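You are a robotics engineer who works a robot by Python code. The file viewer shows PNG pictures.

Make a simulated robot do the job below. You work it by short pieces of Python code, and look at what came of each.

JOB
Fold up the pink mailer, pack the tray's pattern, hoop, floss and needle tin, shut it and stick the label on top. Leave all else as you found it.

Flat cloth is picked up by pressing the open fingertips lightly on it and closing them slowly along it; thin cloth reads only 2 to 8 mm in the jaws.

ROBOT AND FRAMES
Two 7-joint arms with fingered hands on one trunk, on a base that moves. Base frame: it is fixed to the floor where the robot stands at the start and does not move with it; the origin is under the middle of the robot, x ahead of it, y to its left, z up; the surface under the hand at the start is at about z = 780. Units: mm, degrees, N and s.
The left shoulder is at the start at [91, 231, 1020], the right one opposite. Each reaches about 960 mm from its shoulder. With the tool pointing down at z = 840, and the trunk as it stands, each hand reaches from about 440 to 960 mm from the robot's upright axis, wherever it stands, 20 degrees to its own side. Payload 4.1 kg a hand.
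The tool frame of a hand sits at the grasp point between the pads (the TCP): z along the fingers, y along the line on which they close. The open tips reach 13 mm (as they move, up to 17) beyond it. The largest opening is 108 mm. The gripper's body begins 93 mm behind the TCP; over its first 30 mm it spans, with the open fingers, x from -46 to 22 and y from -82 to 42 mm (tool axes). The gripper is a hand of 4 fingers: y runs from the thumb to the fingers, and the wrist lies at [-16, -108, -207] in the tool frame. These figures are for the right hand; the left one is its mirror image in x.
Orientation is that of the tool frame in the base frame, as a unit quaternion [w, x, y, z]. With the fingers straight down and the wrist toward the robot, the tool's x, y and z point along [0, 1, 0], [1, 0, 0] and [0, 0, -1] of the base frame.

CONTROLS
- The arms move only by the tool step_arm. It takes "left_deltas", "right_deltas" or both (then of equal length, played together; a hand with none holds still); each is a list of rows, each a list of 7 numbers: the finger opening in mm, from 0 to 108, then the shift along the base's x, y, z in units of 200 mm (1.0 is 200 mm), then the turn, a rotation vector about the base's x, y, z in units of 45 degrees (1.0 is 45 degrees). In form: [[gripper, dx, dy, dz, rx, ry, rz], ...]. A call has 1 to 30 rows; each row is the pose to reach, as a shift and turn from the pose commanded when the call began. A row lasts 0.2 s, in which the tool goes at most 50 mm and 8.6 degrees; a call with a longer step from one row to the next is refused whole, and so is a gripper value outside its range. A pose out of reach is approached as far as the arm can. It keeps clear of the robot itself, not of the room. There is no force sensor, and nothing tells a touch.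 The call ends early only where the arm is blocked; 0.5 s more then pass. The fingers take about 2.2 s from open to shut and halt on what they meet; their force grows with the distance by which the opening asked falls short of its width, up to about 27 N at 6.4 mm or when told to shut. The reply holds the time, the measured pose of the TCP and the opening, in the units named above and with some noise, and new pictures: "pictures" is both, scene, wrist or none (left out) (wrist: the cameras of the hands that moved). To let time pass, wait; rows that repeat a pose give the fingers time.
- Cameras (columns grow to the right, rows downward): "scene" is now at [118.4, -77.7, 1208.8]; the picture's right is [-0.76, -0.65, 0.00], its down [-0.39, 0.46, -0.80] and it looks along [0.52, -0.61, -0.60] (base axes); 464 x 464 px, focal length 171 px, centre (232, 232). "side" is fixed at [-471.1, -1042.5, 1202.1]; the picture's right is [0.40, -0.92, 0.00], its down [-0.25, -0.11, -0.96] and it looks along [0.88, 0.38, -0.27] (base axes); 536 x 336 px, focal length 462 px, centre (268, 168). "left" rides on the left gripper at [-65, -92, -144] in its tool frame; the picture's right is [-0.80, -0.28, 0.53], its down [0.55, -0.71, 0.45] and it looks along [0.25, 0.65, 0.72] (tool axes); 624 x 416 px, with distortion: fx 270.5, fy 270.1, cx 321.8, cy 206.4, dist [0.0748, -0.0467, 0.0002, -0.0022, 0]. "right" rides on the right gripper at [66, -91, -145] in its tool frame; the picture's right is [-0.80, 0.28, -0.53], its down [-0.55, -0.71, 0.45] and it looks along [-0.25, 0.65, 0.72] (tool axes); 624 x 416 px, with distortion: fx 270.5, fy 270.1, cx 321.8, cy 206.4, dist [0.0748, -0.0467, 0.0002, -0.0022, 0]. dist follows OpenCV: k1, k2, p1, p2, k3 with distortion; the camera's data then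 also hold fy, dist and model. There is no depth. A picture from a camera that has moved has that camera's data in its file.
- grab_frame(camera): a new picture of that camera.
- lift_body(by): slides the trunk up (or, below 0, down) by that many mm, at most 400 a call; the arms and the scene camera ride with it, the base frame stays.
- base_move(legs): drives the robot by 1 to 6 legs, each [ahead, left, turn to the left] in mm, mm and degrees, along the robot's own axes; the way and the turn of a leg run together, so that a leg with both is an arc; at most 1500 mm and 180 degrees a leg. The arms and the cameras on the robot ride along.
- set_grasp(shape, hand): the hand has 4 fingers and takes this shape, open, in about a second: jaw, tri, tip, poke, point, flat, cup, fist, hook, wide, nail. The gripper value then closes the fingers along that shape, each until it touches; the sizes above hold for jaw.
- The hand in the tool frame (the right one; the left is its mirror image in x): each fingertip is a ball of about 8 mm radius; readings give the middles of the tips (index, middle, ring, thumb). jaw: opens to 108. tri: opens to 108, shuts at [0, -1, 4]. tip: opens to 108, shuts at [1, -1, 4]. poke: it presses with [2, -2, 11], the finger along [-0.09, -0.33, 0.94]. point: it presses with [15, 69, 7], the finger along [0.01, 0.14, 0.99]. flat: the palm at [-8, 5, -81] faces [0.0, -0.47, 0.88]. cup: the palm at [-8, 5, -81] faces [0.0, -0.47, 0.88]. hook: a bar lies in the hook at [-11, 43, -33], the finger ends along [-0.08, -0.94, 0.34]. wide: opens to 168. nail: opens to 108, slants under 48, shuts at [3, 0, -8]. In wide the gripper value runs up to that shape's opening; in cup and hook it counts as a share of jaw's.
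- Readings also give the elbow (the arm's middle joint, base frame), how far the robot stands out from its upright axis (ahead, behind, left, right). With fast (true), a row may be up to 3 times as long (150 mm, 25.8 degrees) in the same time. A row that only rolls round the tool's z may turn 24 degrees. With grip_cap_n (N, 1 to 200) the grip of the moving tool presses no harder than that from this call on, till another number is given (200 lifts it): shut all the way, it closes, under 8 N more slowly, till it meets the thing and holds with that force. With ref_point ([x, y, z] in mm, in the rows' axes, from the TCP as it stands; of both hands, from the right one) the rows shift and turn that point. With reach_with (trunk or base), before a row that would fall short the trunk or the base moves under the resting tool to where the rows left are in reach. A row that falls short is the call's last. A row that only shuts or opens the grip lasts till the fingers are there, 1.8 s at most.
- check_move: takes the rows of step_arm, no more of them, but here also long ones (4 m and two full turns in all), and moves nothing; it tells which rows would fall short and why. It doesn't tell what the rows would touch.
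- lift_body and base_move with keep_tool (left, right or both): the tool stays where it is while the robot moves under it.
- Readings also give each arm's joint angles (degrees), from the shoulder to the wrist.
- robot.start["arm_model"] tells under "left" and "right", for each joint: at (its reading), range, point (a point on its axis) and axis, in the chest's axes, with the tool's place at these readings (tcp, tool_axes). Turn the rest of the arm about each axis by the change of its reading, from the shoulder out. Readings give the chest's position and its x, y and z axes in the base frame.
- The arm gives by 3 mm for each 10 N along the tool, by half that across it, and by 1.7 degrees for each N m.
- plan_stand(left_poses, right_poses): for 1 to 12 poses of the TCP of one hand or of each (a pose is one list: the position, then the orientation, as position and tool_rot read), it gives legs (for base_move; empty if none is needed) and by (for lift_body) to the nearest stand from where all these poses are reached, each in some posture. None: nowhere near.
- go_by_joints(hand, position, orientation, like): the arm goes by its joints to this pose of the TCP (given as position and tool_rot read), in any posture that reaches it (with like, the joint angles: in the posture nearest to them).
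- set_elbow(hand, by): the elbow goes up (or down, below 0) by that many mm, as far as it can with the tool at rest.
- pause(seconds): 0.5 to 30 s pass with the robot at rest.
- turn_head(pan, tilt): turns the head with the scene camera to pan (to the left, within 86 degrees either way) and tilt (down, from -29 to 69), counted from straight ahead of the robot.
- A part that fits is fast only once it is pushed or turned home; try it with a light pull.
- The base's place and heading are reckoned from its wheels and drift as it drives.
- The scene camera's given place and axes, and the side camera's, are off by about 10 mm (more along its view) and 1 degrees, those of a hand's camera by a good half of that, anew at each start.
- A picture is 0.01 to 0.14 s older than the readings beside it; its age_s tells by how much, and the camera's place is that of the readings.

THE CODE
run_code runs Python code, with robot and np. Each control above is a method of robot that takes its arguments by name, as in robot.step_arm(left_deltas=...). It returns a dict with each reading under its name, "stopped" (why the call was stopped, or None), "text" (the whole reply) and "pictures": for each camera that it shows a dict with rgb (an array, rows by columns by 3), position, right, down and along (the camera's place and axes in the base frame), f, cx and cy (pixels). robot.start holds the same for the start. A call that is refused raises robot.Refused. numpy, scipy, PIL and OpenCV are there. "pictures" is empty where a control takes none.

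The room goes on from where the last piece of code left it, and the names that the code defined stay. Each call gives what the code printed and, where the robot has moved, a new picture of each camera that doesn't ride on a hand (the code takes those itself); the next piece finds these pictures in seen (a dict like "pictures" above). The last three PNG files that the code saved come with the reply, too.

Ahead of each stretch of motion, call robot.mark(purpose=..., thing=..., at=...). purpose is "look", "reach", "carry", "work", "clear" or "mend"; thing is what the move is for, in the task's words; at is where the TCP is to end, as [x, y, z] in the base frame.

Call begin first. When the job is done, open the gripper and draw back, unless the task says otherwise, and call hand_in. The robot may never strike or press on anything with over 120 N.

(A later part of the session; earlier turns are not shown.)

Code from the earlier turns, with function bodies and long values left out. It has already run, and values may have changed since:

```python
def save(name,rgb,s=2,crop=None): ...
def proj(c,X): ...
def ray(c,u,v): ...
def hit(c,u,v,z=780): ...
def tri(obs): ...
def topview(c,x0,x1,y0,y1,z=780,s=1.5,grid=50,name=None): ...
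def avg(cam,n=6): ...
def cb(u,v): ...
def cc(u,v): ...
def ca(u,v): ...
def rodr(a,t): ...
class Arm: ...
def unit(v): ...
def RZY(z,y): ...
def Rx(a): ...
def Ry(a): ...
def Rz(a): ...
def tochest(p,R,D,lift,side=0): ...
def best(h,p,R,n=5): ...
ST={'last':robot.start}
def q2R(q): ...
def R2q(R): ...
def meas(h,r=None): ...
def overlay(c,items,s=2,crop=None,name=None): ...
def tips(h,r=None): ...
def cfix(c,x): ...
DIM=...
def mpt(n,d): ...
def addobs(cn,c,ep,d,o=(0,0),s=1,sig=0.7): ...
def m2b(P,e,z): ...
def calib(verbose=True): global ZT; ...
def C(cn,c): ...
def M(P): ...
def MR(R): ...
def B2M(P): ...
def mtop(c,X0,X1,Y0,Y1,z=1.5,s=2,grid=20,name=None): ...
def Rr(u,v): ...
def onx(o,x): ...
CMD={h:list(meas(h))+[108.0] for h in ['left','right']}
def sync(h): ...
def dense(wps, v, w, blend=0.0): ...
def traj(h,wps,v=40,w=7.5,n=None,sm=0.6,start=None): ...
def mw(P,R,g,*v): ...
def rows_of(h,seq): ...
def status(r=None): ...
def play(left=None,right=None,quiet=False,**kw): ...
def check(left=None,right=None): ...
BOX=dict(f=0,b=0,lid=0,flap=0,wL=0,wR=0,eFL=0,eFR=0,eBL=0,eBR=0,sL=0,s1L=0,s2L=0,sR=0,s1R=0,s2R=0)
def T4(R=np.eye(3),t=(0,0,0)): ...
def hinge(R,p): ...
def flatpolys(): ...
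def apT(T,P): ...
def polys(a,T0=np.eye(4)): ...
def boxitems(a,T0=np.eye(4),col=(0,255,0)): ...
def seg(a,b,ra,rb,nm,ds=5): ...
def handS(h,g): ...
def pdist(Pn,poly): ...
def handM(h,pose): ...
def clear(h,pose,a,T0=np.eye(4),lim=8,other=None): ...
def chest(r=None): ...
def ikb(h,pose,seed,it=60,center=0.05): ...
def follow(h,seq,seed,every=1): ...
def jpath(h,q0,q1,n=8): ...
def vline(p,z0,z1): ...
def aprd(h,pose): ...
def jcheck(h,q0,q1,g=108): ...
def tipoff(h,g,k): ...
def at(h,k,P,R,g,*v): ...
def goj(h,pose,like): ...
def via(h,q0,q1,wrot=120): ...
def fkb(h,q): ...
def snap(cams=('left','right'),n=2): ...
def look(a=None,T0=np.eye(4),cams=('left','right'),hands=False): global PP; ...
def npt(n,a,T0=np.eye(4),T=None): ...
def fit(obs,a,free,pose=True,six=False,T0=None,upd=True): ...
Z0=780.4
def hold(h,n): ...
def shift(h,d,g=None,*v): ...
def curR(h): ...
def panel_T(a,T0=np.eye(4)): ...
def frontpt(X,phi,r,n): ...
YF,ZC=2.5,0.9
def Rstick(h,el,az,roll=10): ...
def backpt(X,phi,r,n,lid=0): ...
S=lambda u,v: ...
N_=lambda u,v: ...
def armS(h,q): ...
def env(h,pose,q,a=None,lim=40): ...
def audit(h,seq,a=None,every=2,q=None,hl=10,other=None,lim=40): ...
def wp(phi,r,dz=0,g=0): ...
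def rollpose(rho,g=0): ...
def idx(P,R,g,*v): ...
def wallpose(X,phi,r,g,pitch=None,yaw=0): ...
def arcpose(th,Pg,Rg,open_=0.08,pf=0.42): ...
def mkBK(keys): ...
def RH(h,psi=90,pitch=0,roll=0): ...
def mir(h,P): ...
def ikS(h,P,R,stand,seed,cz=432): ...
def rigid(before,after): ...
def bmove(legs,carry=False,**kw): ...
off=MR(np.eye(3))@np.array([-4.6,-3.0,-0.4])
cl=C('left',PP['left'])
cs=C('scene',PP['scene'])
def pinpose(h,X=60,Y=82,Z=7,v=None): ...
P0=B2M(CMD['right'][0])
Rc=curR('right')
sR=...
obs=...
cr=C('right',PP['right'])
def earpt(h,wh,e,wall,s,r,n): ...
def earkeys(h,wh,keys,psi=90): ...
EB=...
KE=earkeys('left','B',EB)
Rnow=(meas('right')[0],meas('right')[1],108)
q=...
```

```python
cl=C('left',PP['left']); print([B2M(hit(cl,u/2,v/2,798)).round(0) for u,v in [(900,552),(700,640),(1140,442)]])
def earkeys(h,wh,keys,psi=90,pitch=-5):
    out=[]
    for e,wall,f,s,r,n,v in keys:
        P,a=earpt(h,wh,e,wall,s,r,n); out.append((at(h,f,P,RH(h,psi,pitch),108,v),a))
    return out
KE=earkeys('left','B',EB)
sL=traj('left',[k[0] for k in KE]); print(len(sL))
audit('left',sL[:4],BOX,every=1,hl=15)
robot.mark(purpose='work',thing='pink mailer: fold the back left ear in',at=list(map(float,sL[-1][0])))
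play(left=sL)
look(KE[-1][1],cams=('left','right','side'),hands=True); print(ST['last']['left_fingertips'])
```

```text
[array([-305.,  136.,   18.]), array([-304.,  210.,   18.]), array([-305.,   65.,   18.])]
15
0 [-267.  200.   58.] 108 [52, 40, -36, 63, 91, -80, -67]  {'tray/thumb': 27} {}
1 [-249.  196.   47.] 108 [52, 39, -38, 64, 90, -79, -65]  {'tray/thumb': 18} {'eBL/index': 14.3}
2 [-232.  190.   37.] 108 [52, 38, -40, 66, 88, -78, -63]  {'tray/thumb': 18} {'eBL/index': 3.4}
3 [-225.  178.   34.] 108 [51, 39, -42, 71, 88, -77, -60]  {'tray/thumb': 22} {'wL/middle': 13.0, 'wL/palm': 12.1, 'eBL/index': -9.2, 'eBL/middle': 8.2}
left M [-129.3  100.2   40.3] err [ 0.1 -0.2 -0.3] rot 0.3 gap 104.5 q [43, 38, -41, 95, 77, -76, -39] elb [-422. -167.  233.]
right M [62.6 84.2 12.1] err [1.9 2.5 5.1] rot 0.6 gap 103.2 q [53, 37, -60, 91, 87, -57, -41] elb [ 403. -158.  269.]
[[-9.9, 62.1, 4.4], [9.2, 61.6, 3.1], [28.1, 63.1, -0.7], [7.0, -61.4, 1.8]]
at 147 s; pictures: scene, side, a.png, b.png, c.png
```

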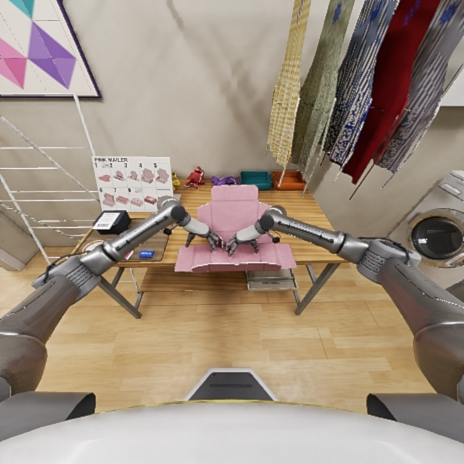

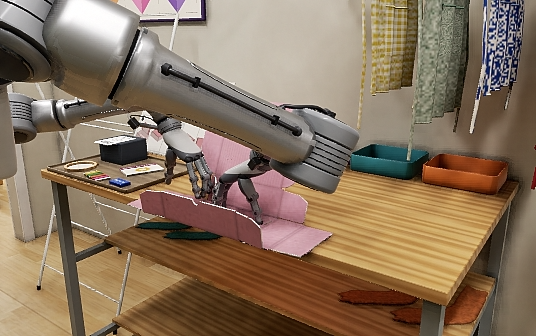

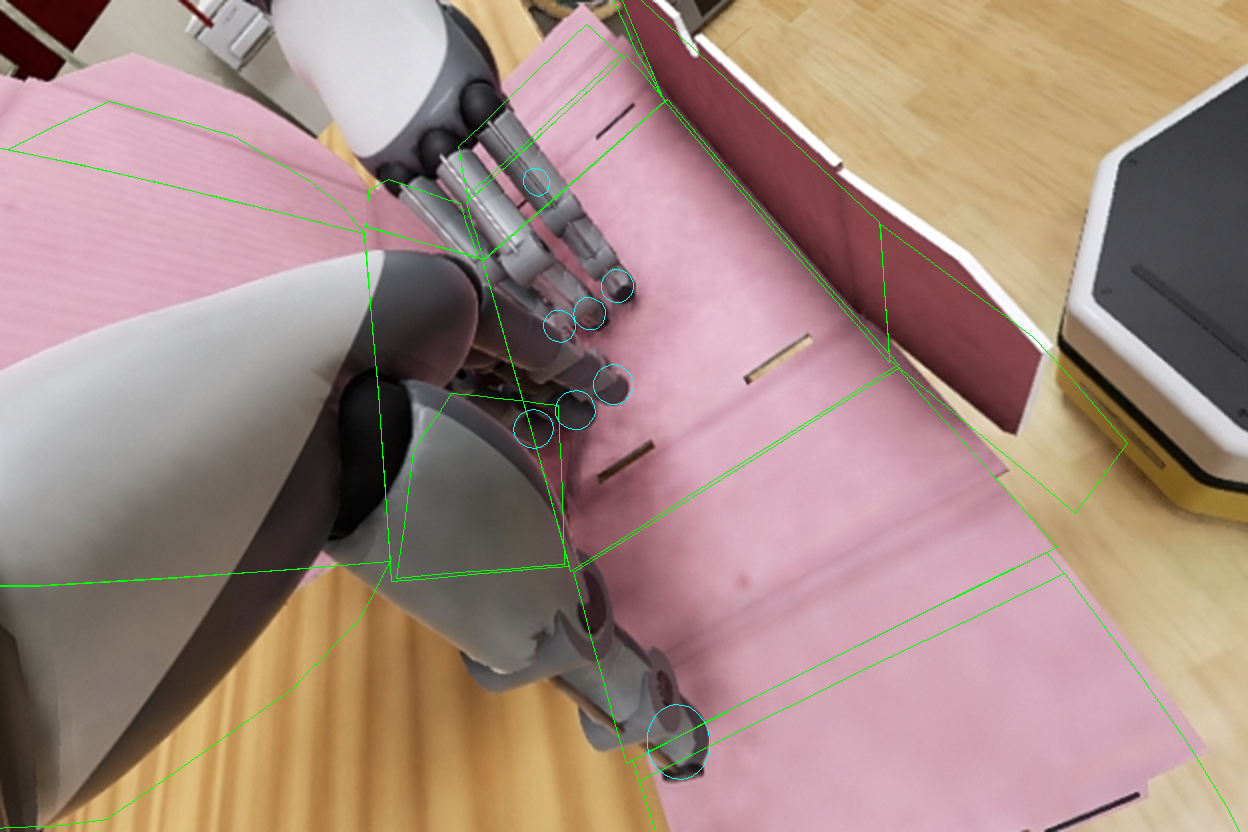

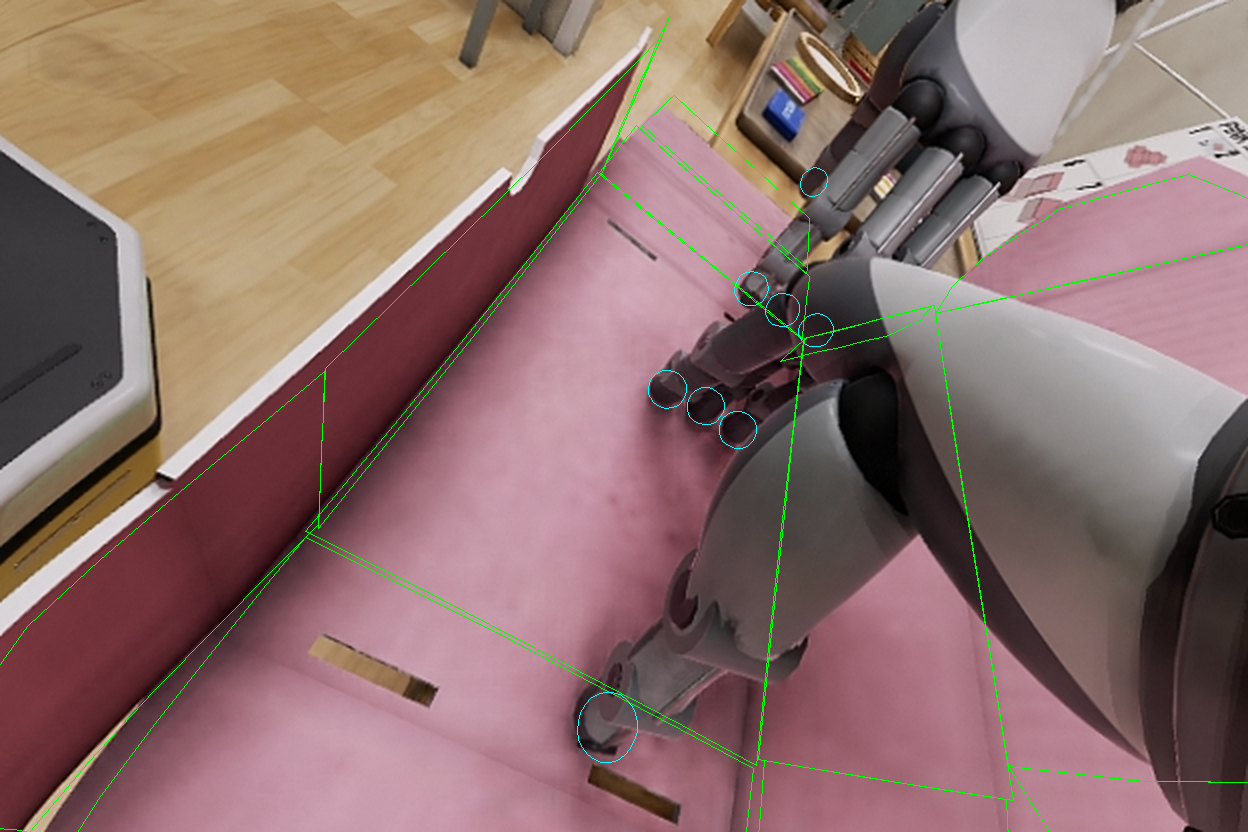

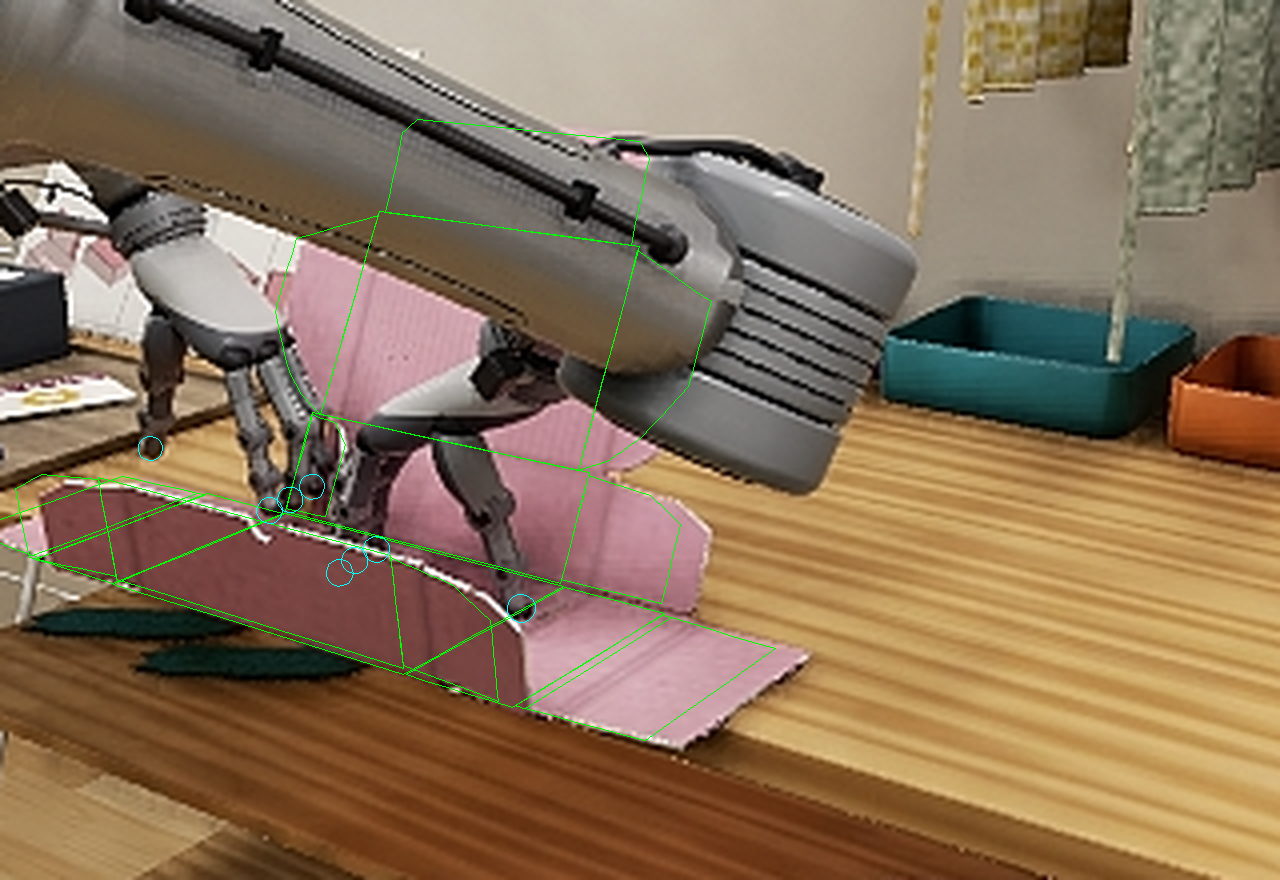

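```python
obs=[('left',PP['left'],{'LiF':(1206,746),'Ls4':(599,480),'Ls3':(653,444),'Ls2':(746,381),'Ls1':(811,338),'Rs1':(634,104),'Rs2':(597,138),'LeF1':(1013,434),'LeF2':(1046,350),'RiF':(583,4),'Rw2':(133,54)},(0,0),2),
     ('right',PP['right'],{'Rs1':(316,644),'Rs2':(433,697),'Rs3':(590,772),'Rs4':(679,814),'Ls1':(609,221),'Ls2':(656,258),'LiF':(667,108),'Lw2':(1202,156)},(0,0),2),
     ('side',PP['side'],{'RiF':(678,746),'RiB':(807,655),'ReB2':(711,532),'ReF2':(521,625),'Lw2':(303,245)},(130,70),4)]
a=dict(BOX); a['eBL']=120; a['b']=68
fit(obs,a,['b','f','eFL','eBR','eFR','wL','lid'])
print(B2M(tips('left')),B2M(tips('right')))
sd=avg('side',4)
it=[]
for e,col in [(110,(0,255,0)),(125,(0,255,255)),(140,(255,255,0))]:
    a['eBL']=e; v=polys(a)['eBL']; it.append(('line',M(np.vstack([v,v[:1]])),col))
overlay(C('side',sd),it,16,(190,160,240,210),'a.png'); overlay(C('side',sd),[],16,(190,160,240,210),'b.png')
sc=avg('scene',4); overlay(C('scene',sc),it,14,(190,215,250,275),'c.png');
```

```text
pose [ 351.2 -517.8  -11.6] shift in M [25.2 -4.5] dth -0.1 {'b': np.float64(59.1), 'f': np.float64(82.3), 'eFL': np.float64(-6.8), 'eBR': np.float64(6.2), 'eFR': np.float64(-7.1), 'wL': np.float64(10.6), 'lid': np.float64(12.2)} 
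 rms 1.18 [(('left', 'LiF'), [0.2, 3.0]), (('right', 'LiF'), [-2.5, -3.0]), (('side', 'RiF'), [1.6, 2.7]), (('side', 'ReF2'), [0.8, 2.9])]
[[ -93.3   94.8   30.3]
 [ -93.8  113.8   31.8]
 [ -92.   132.7   35.5]
 [-216.1  111.    44. ]] [[-23.5  80.    9.5]
 [-28.   99.1  10.2]
 [-24.7 115.6  12.9]
 [ 99.2  96.4  10.1]]
at 147 s; pictures: a.png, b.png, c.png
```

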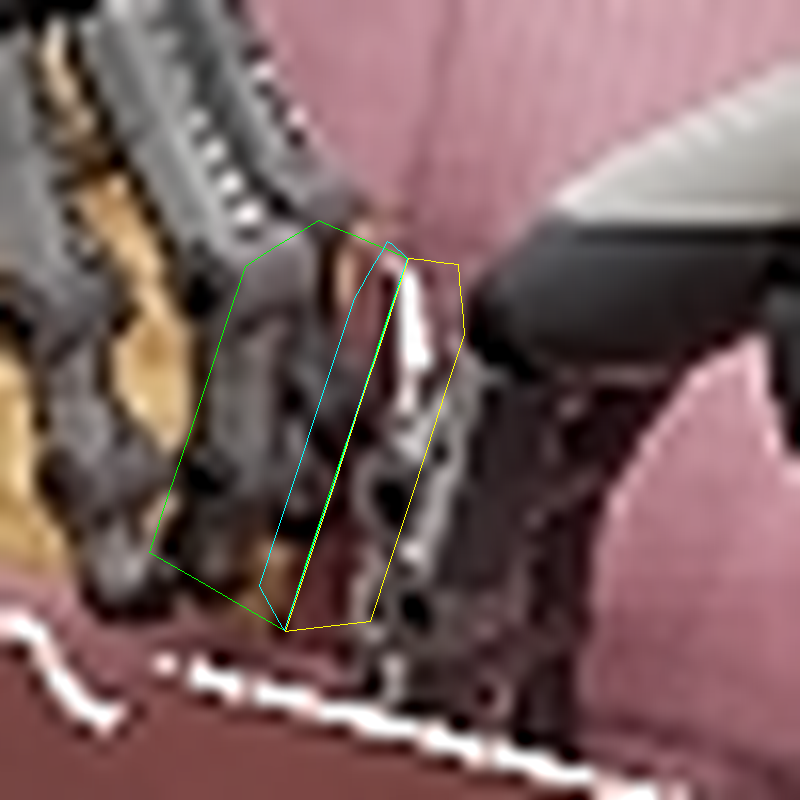

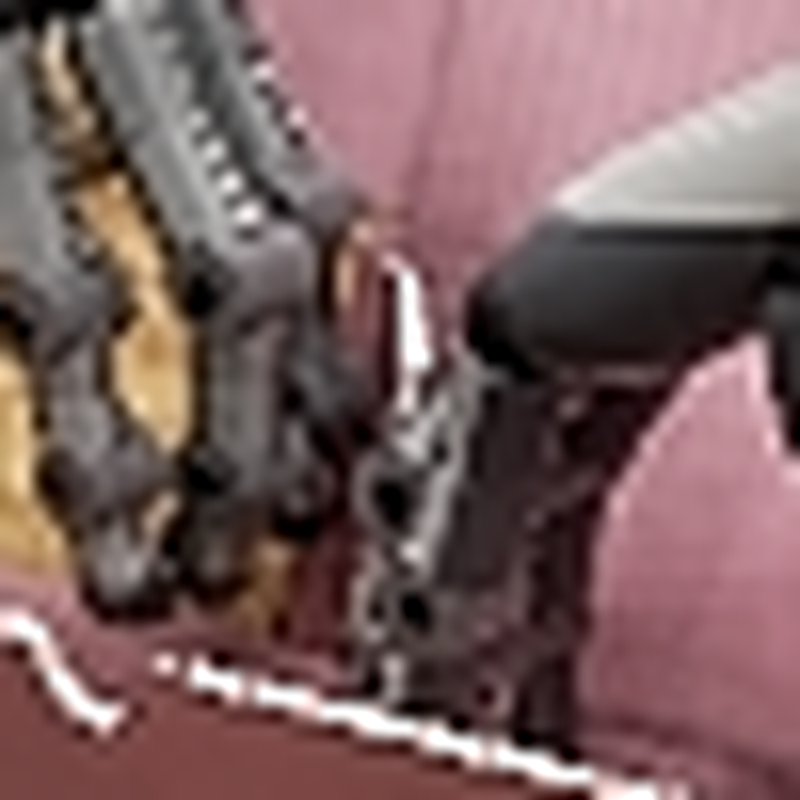

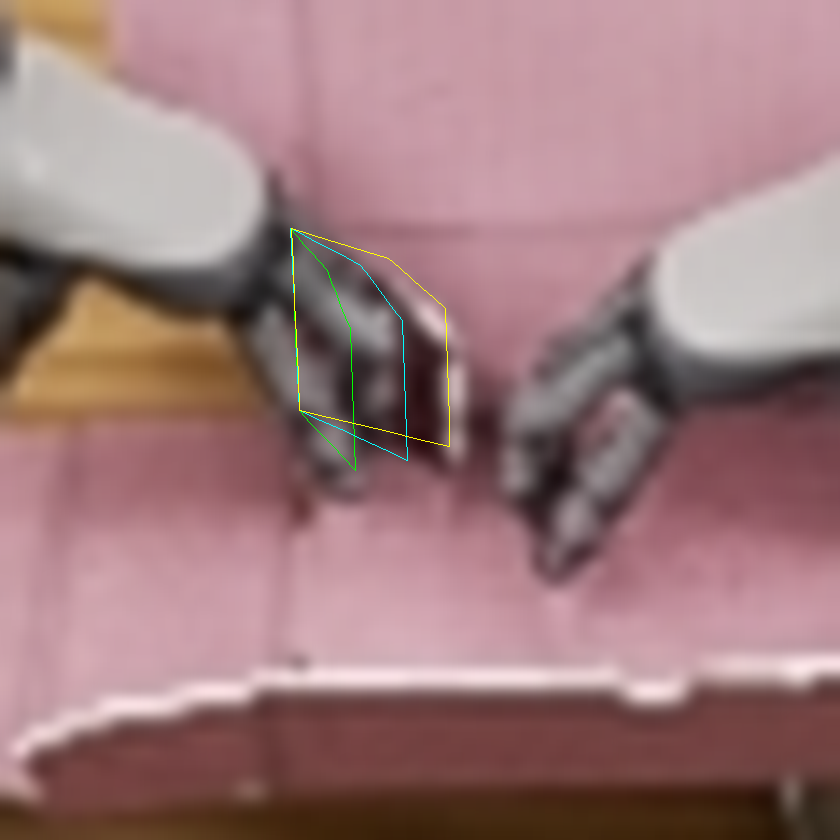

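```python
BOX.update(f=82.5,b=71,lid=0,wL=4)
KE=earkeys('left','B',[(143,68,'ring',46,24,8,10),(153,66,'ring',54,22,8,8)])
Rnow=(meas('right')[0],meas('right')[1],108)
for p,a in KE: print(B2M(p[0]).round(),{str(k):v for k,v in clear('left',p,a,lim=10,other=Rnow).items()})
sL=traj('left',[k[0] for k in KE])
play(left=sL)
look(KE[-1][1],cams=('left','right','scene'),hands=True); print(ST['last']['left_fingertips'],ST['last']['right_fingertips'])
sd=avg('side',3); overlay(C('side',sd),boxitems(KE[-1][1]),6,(130,100,350,270),'b.png');
```

```text
[-142.   97.   42.] {'eBL/ring': 0.0}
[-129.  100.   40.] {'eBL/ring': -0.0}
left M [-128.8   99.4   38.6] err [ 0.1 -0.5 -1. ] rot 0.4 gap 104.5 q [44, 35, -43, 96, 74, -76, -36] elb [-433. -155.  226.]
right M [35.8 87.8 13.5] err [0.6 1.5 6.5] rot 1.0 gap 103.3 q [52, 37, -60, 91, 88, -57, -41] elb [ 379. -152.  270.]
[[-9.9, 62.1, 4.4], [9.2, 61.6, 3.1], [27.2, 63.0, 0.0], [7.0, -61.4, 1.8]] [[8.9, 60.5, 4.1], [-10.1, 63.1, 4.6], [-26.7, 61.9, 0.7], [-7.8, -62.1, 0.5]]
at 148 s; pictures: scene, side, a.png, c.png, b.png
```

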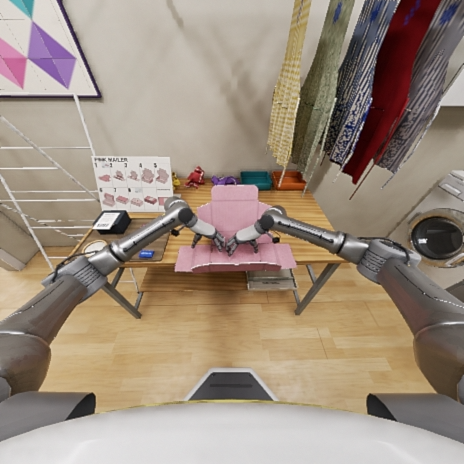

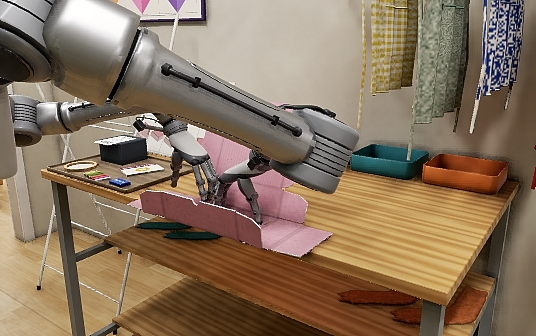

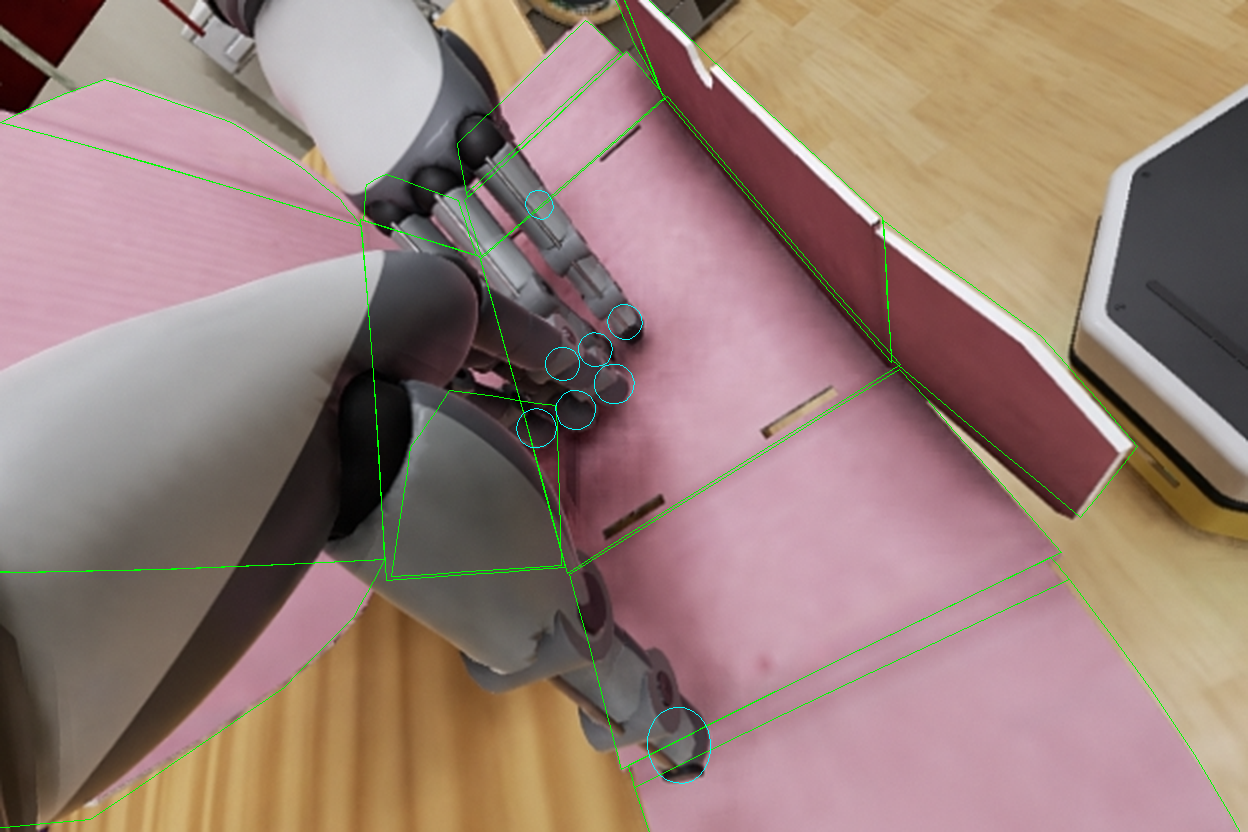

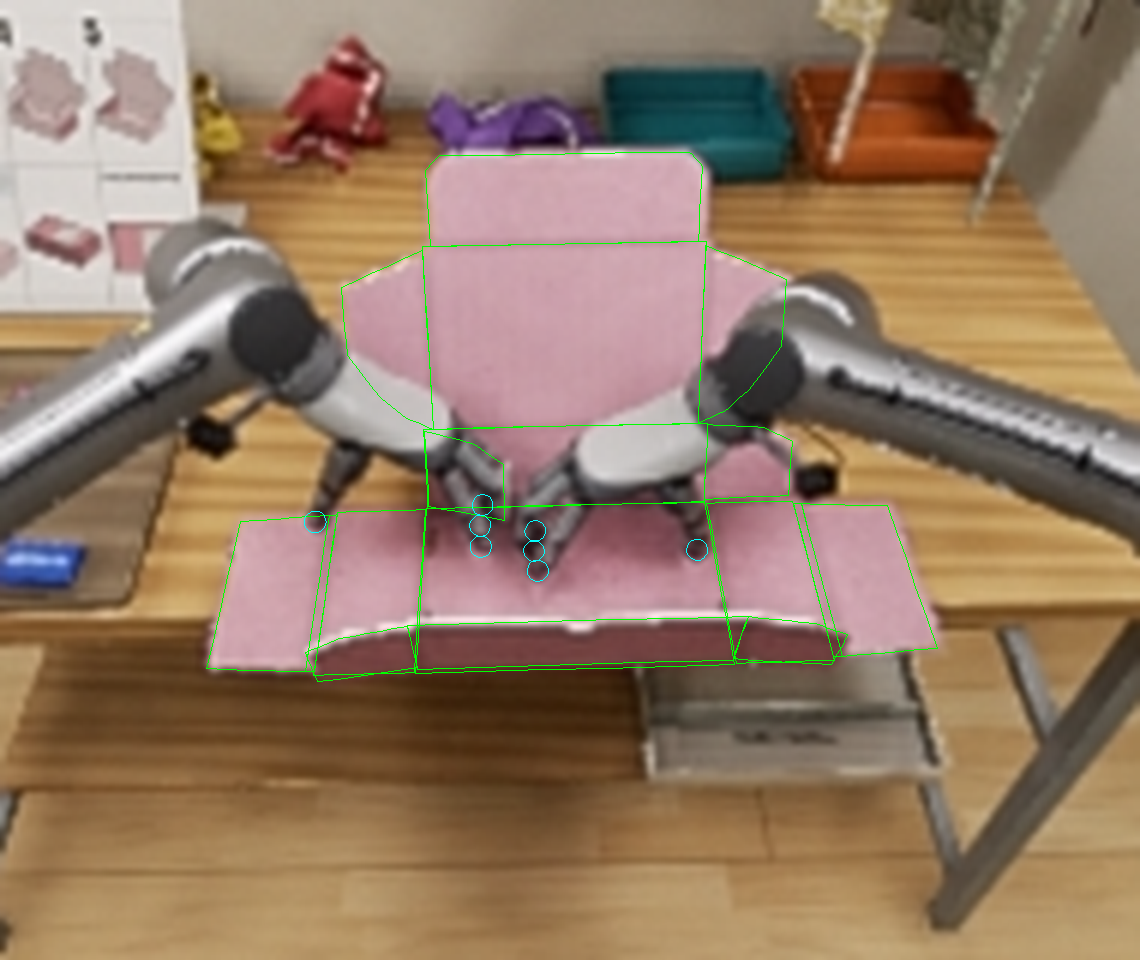

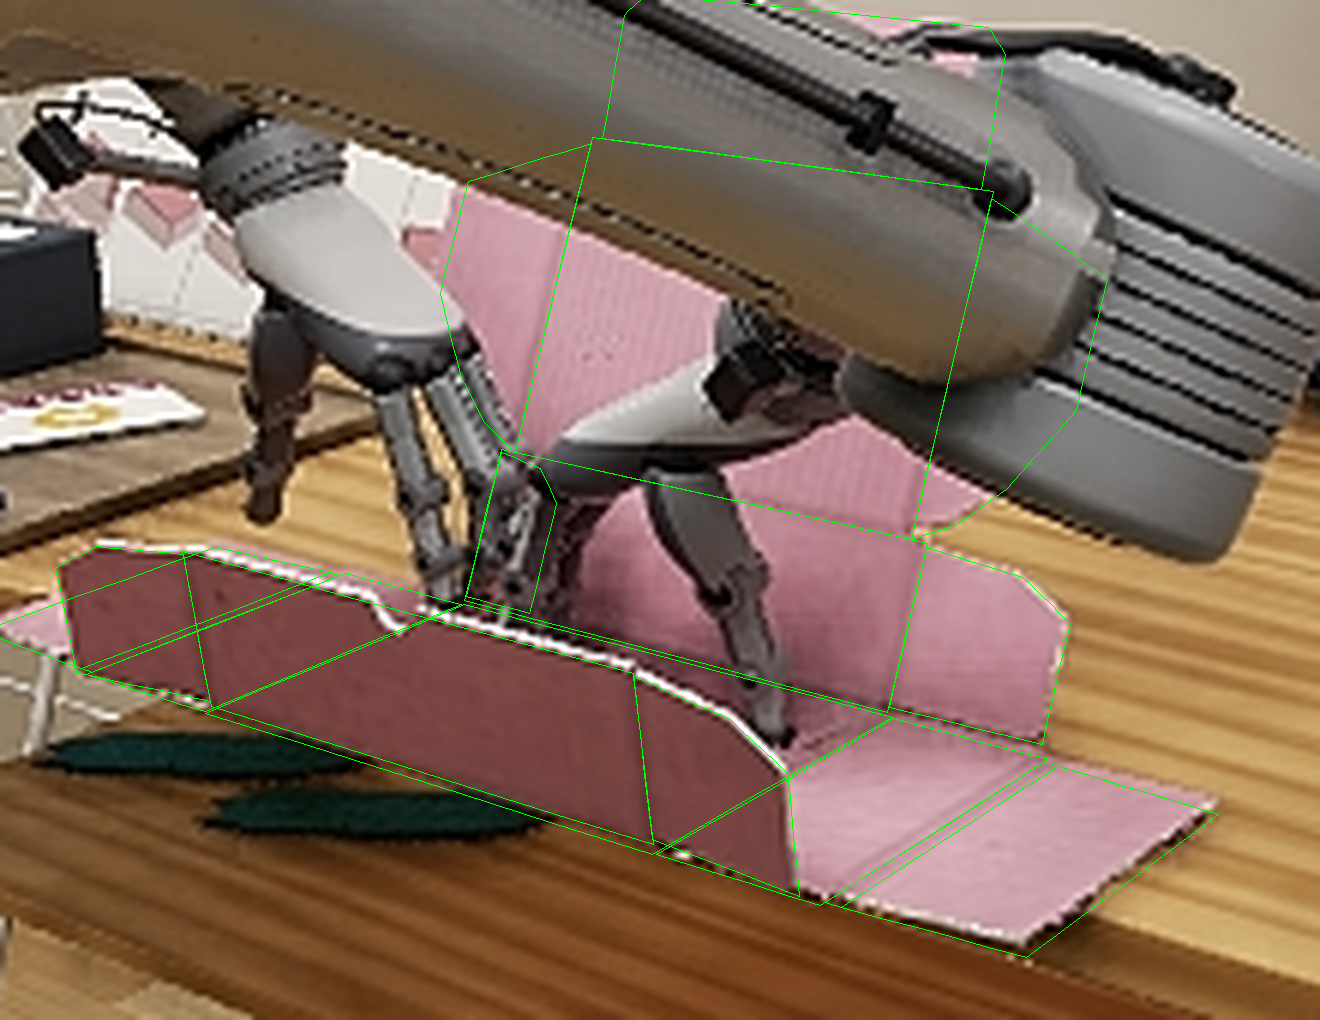

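```python
KB=earkeys('left','B',[(132,68,'ring',56,22,8,14),(108,70,'ring',58,22,8,18),(84,72,'ring',60,22,10,20)])
EF=[(-7,82.5,'ring',54,22,22,22),(15,86,'ring',56,20,9,18),(40,88,'ring',60,20,8,20),(65,86,'index',46,20,8,20),(90,83,'index',48,20,8,20),(112,80,'index',50,20,8,18),(134,77,'index',53,20,8,14),(153,76,'index',54,20,8,10)]
KF=earkeys('left','F',EF,psi=65)
a=dict(BOX); a['eBL']=90
sL=traj('left',[k[0] for k in KB]+[at('left','index',[-186,32,36],RH('left',80,-5),108,30),at('left','index',[-200,-20,32],RH('left',72,-5),108,30),at('left','index',[-186,-62,28],RH('left',66,-5),108,25),KF[0][0]])
audit('left',sL[3:],a,every=1,hl=12)
for p,aa in KF:
    aa['eBL']=90
    print(aa['eFL'],B2M(p[0]).round(),{str(k):v for k,v in clear('left',p,aa,lim=10,other=Rnow).items()})
```

```text
0 [-174.   73.   46.] 108 [40, 42, -41, 102, 78, -75, -37]  {} {'eBL/middle': -4.2, 'eBL/ring': -9.7}
1 [-194.   66.   46.] 108 [39, 45, -41, 104, 79, -74, -37]  {} {'eBL/ring': 10.7}
2 [-217.   52.   45.] 108 [36, 49, -40, 108, 78, -72, -34]  {} {}
3 [-238.   34.   45.] 108 [32, 53, -39, 113, 77, -70, -29]  {} {}
4 [-251.    9.   44.] 108 [28, 56, -39, 118, 74, -67, -24]  {} {}
5 [-256.  -18.   42.] 108 [24, 59, -38, 124, 70, -65, -18]  {} {'eFL/index': 7.2}
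6 [-255.  -44.   40.] 108 [20, 60, -38, 129, 65, -64, -12]  {} {'eFL/middle': 11.5}
7 [-247.  -66.   38.] 108 [17, 60, -39, 133, 59, -64, -6]  {} {'eFL/ring': 10.4}
8 [-234.  -78.   34.] 108 [16, 58, -40, 134, 54, -64, -1]  {} {'eFL/ring': 5.1}
9 [-216.  -81.   28.] 108 [17, 56, -43, 134, 51, -66, 1]  {} {'eFL/ring': 4.3, 'table/index': 10.2, 'table/middle': 10.3}
10 [-206.  -81.   24.] 108 [17, 54, -44, 134, 49, -66, 3]  {} {'eFL/ring': 4.8, 'table/index': 6.7, 'table/middle': 6.9, 'table/ring': 10.9}
-7 [-206.  -81.   24.] {'eFL/ring': 5.2, 'table/index': 6.7, 'table/middle': 6.9}
15 [-212.  -46.   27.] {'eFL/ring': -3.5, 'table/index': 9.0, 'table/middle': 9.2}
40 [-207.  -18.   27.] {'eFL/middle': 7.8, 'eFL/ring': -2.9, 'sL/index': 8.3, 'sL/middle': 8.4, 'table/index': 9.8, 'table/middle': 10.0}
65 [-197.   22.   33.] {'eFL/index': -0.0, 'eFL/middle': -1.5, 'eFL/ring': 7.0}
90 [-179.   30.   36.] {'eFL/index': -0.0, 'eFL/middle': 6.7}
112 [-159.   31.   39.] {'eFL/index': -0.0, 'eBL/ring': -3.1}
134 [-139.   24.   40.] {'eFL/index': 0.0}
153 [-126.   12.   38.] {'eFL/index': 0.0}
at 148 s; pictures: none, as the robot has not moved
```

```python
EF=[(-7,82.5,'ring',54,26,24,22),(15,86,'ring',56,24,9,18),(40,88,'ring',60,22,8,20),(65,86,'index',46,21,8,20),(90,83,'index',48,20,8,20),(112,80,'index',50,20,8,18),(134,77,'index',53,20,8,14),(153,76,'index',54,20,8,10)]
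KF=earkeys('left','F',EF,psi=65)
sL=traj('left',[k[0] for k in KB]+[at('left','index',[-192,34,38],RH('left',80,-5),108,30),at('left','index',[-206,-20,34],RH('left',72,-5),108,30),at('left','index',[-190,-66,30],RH('left',66,-5),108,25),KF[0][0]])
robot.mark(purpose='reach',thing='pink mailer: front left ear',at=list(map(float,sL[-1][0])))
play(left=sL)
a=dict(BOX); a['eBL']=90
look(a,cams=('left','right','scene'),hands=True);
```

```text
left M [-206.5  -83.9   30. ] err [-0.8 -0.   2. ] rot 0.5 gap 104.5 q [13, 50, -37, 135, 49, -72, -1] elb [-547. -333.  186.]
right M [35.4 87.3 13.6] err [0.1 1.1 6.6] rot 0.7 gap 102.8 q [53, 37, -60, 91, 88, -57, -41] elb [ 377. -156.  268.]
at 152 s; pictures: scene, side, a.png, b.png, c.png
```

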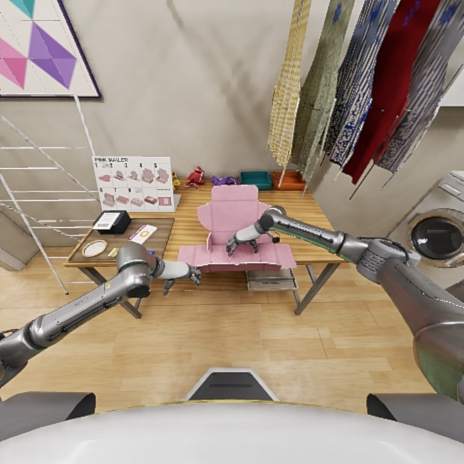

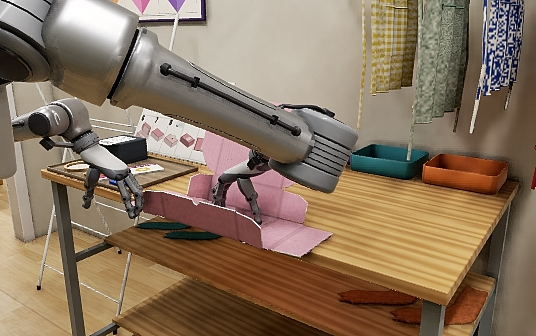

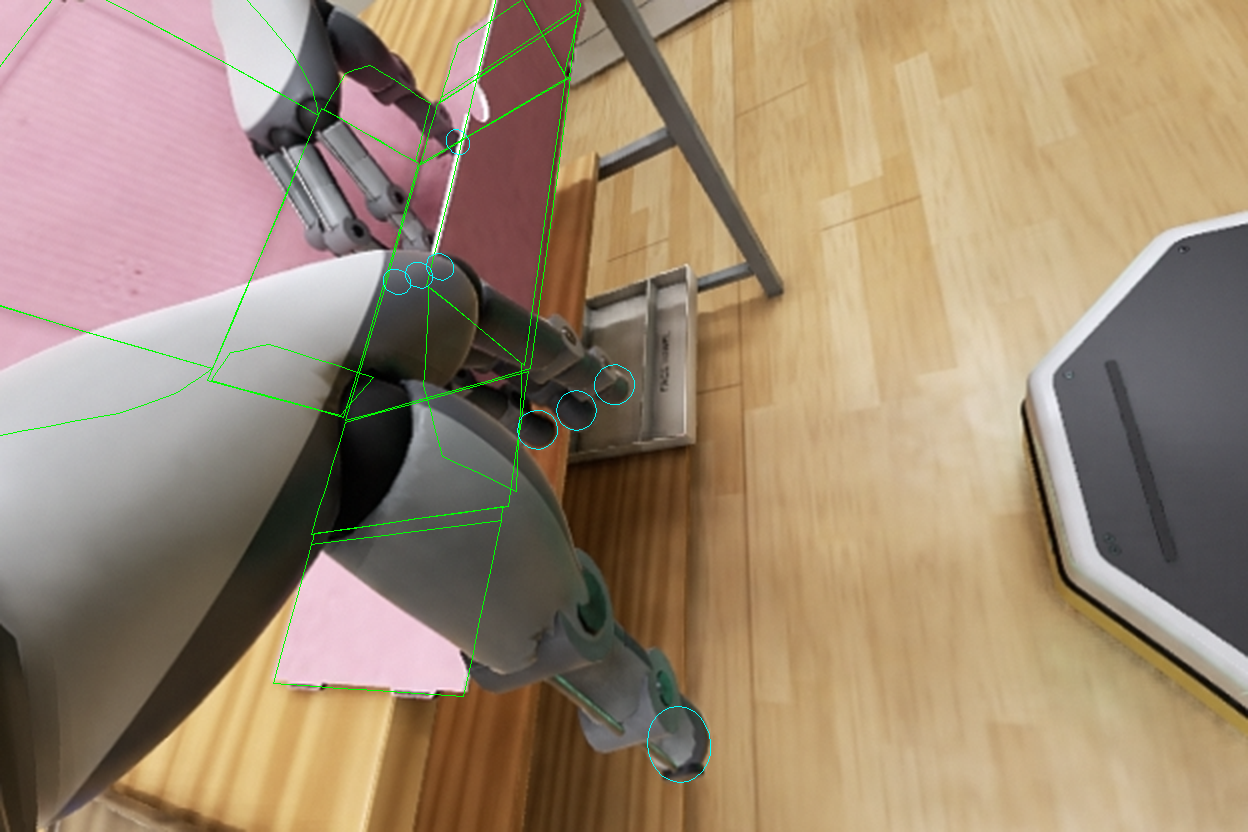

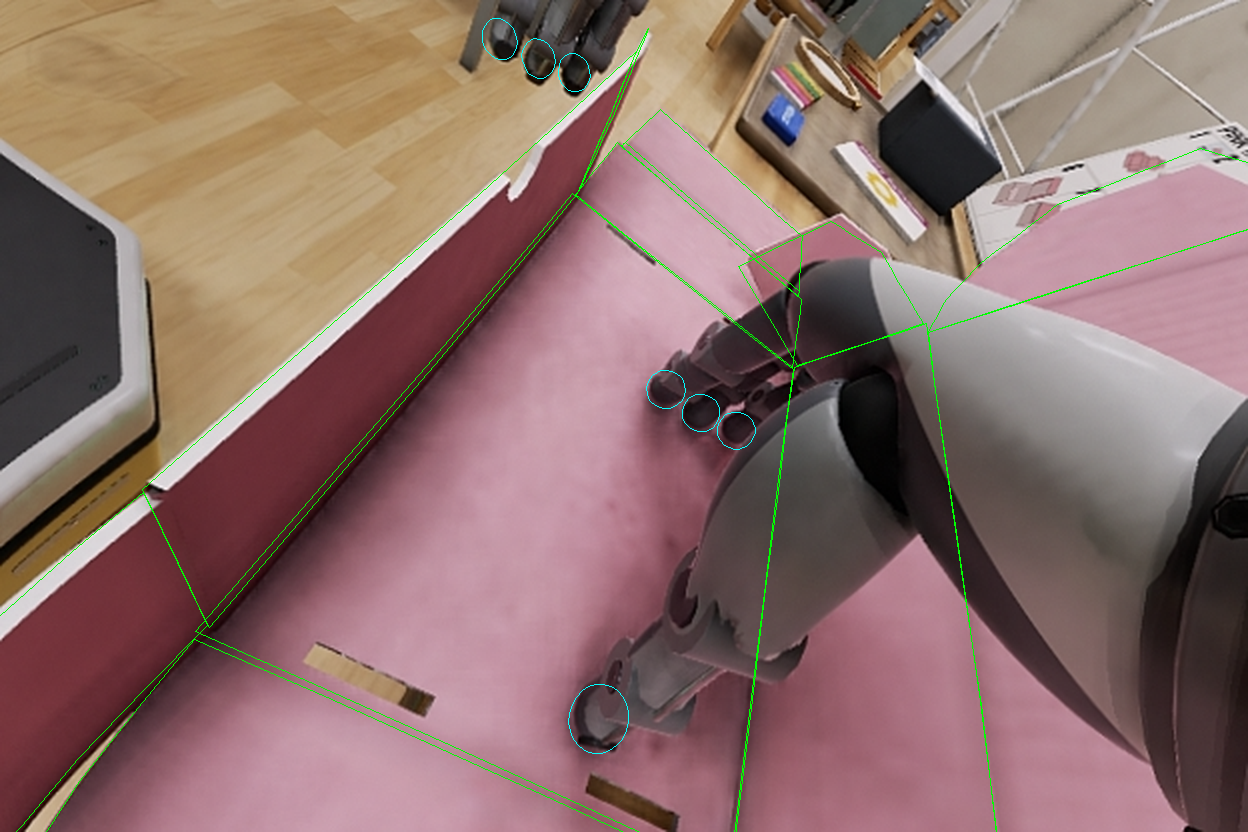

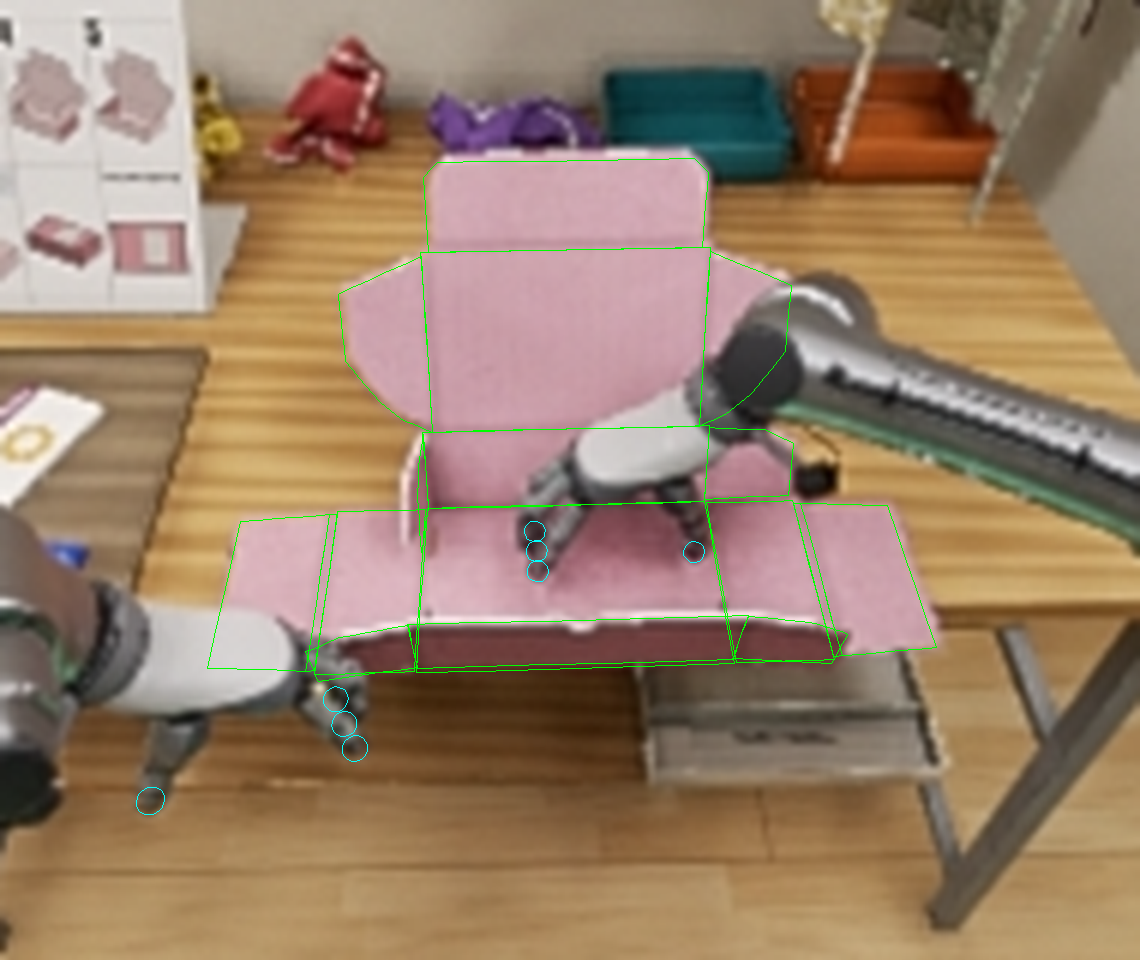

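```python
BOX.update(b=69.5,eBL=77)
EF=[(15,86,'ring',56,24,9,16),(40,88,'ring',60,22,8,18),(65,86,'index',48,20,8,18),(90,83,'index',50,18,8,18),(112,81,'index',52,16,8,18),(134,79,'index',54,14,8,14),(150,78,'index',55,14,8,12),(163,78,'index',55,14,8,8)]
KF=earkeys('left','F',EF[:3],psi=65)+earkeys('left','F',EF[3:],psi=65,pitch=-8)
for p,aa in KF: print(aa['eFL'],B2M(p[0]).round(),{str(k):v for k,v in clear('left',p,aa,lim=8,other=Rnow).items()})
sL=traj('left',[k[0] for k in KF])
robot.mark(purpose='work',thing='pink mailer: fold the front left ear in',at=list(map(float,sL[-1][0])))
play(left=sL+[sL[-1]]*3)
look(KF[-1][1],cams=('left','right','scene'),hands=True); print(ST['last']['left_fingertips'],ST['last']['right_fingertips'])
```

```text
15 [-212.  -46.   31.] {'eFL/ring': -3.4}
40 [-207.  -18.   29.] {'eFL/middle': 7.8, 'eFL/ring': -2.9}
65 [-198.   23.   33.] {'eFL/index': -0.0, 'eFL/middle': -1.5}
90 [-178.   33.   38.] {'eFL/index': 0.0, 'eFL/middle': 6.6, 'eBL/ring': -1.0}
112 [-158.   34.   38.] {'eFL/index': -0.0, 'eBL/ring': 3.9}
134 [-138.   27.   36.] {'eFL/index': -0.0}
150 [-126.   17.   35.] {'eFL/index': -0.0}
163 [-119.    7.   32.] {'eFL/index': 0.0}
left M [-118.8    5.8   31.8] err [ 0.3 -0.8 -0.7] rot 0.4 gap 104.2 q [31, 37, -45, 119, 49, -77, 3] elb [-460. -223.  177.]
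right M [35.7 87.1 12.2] err [0.5 0.9 5.2] rot 0.8 gap 103.2 q [53, 37, -60, 91, 88, -57, -41] elb [ 375. -154.  268.]
[[-8.5, 54.9, 5.1], [9.6, 62.5, 5.4], [28.0, 62.4, -0.3], [7.0, -61.4, 1.8]] [[8.9, 60.5, 4.1], [-9.9, 61.5, 3.9], [-26.7, 61.9, 0.7], [-6.2, -60.0, 2.1]]
at 156 s; pictures: scene, side, a.png, b.png, c.png
```

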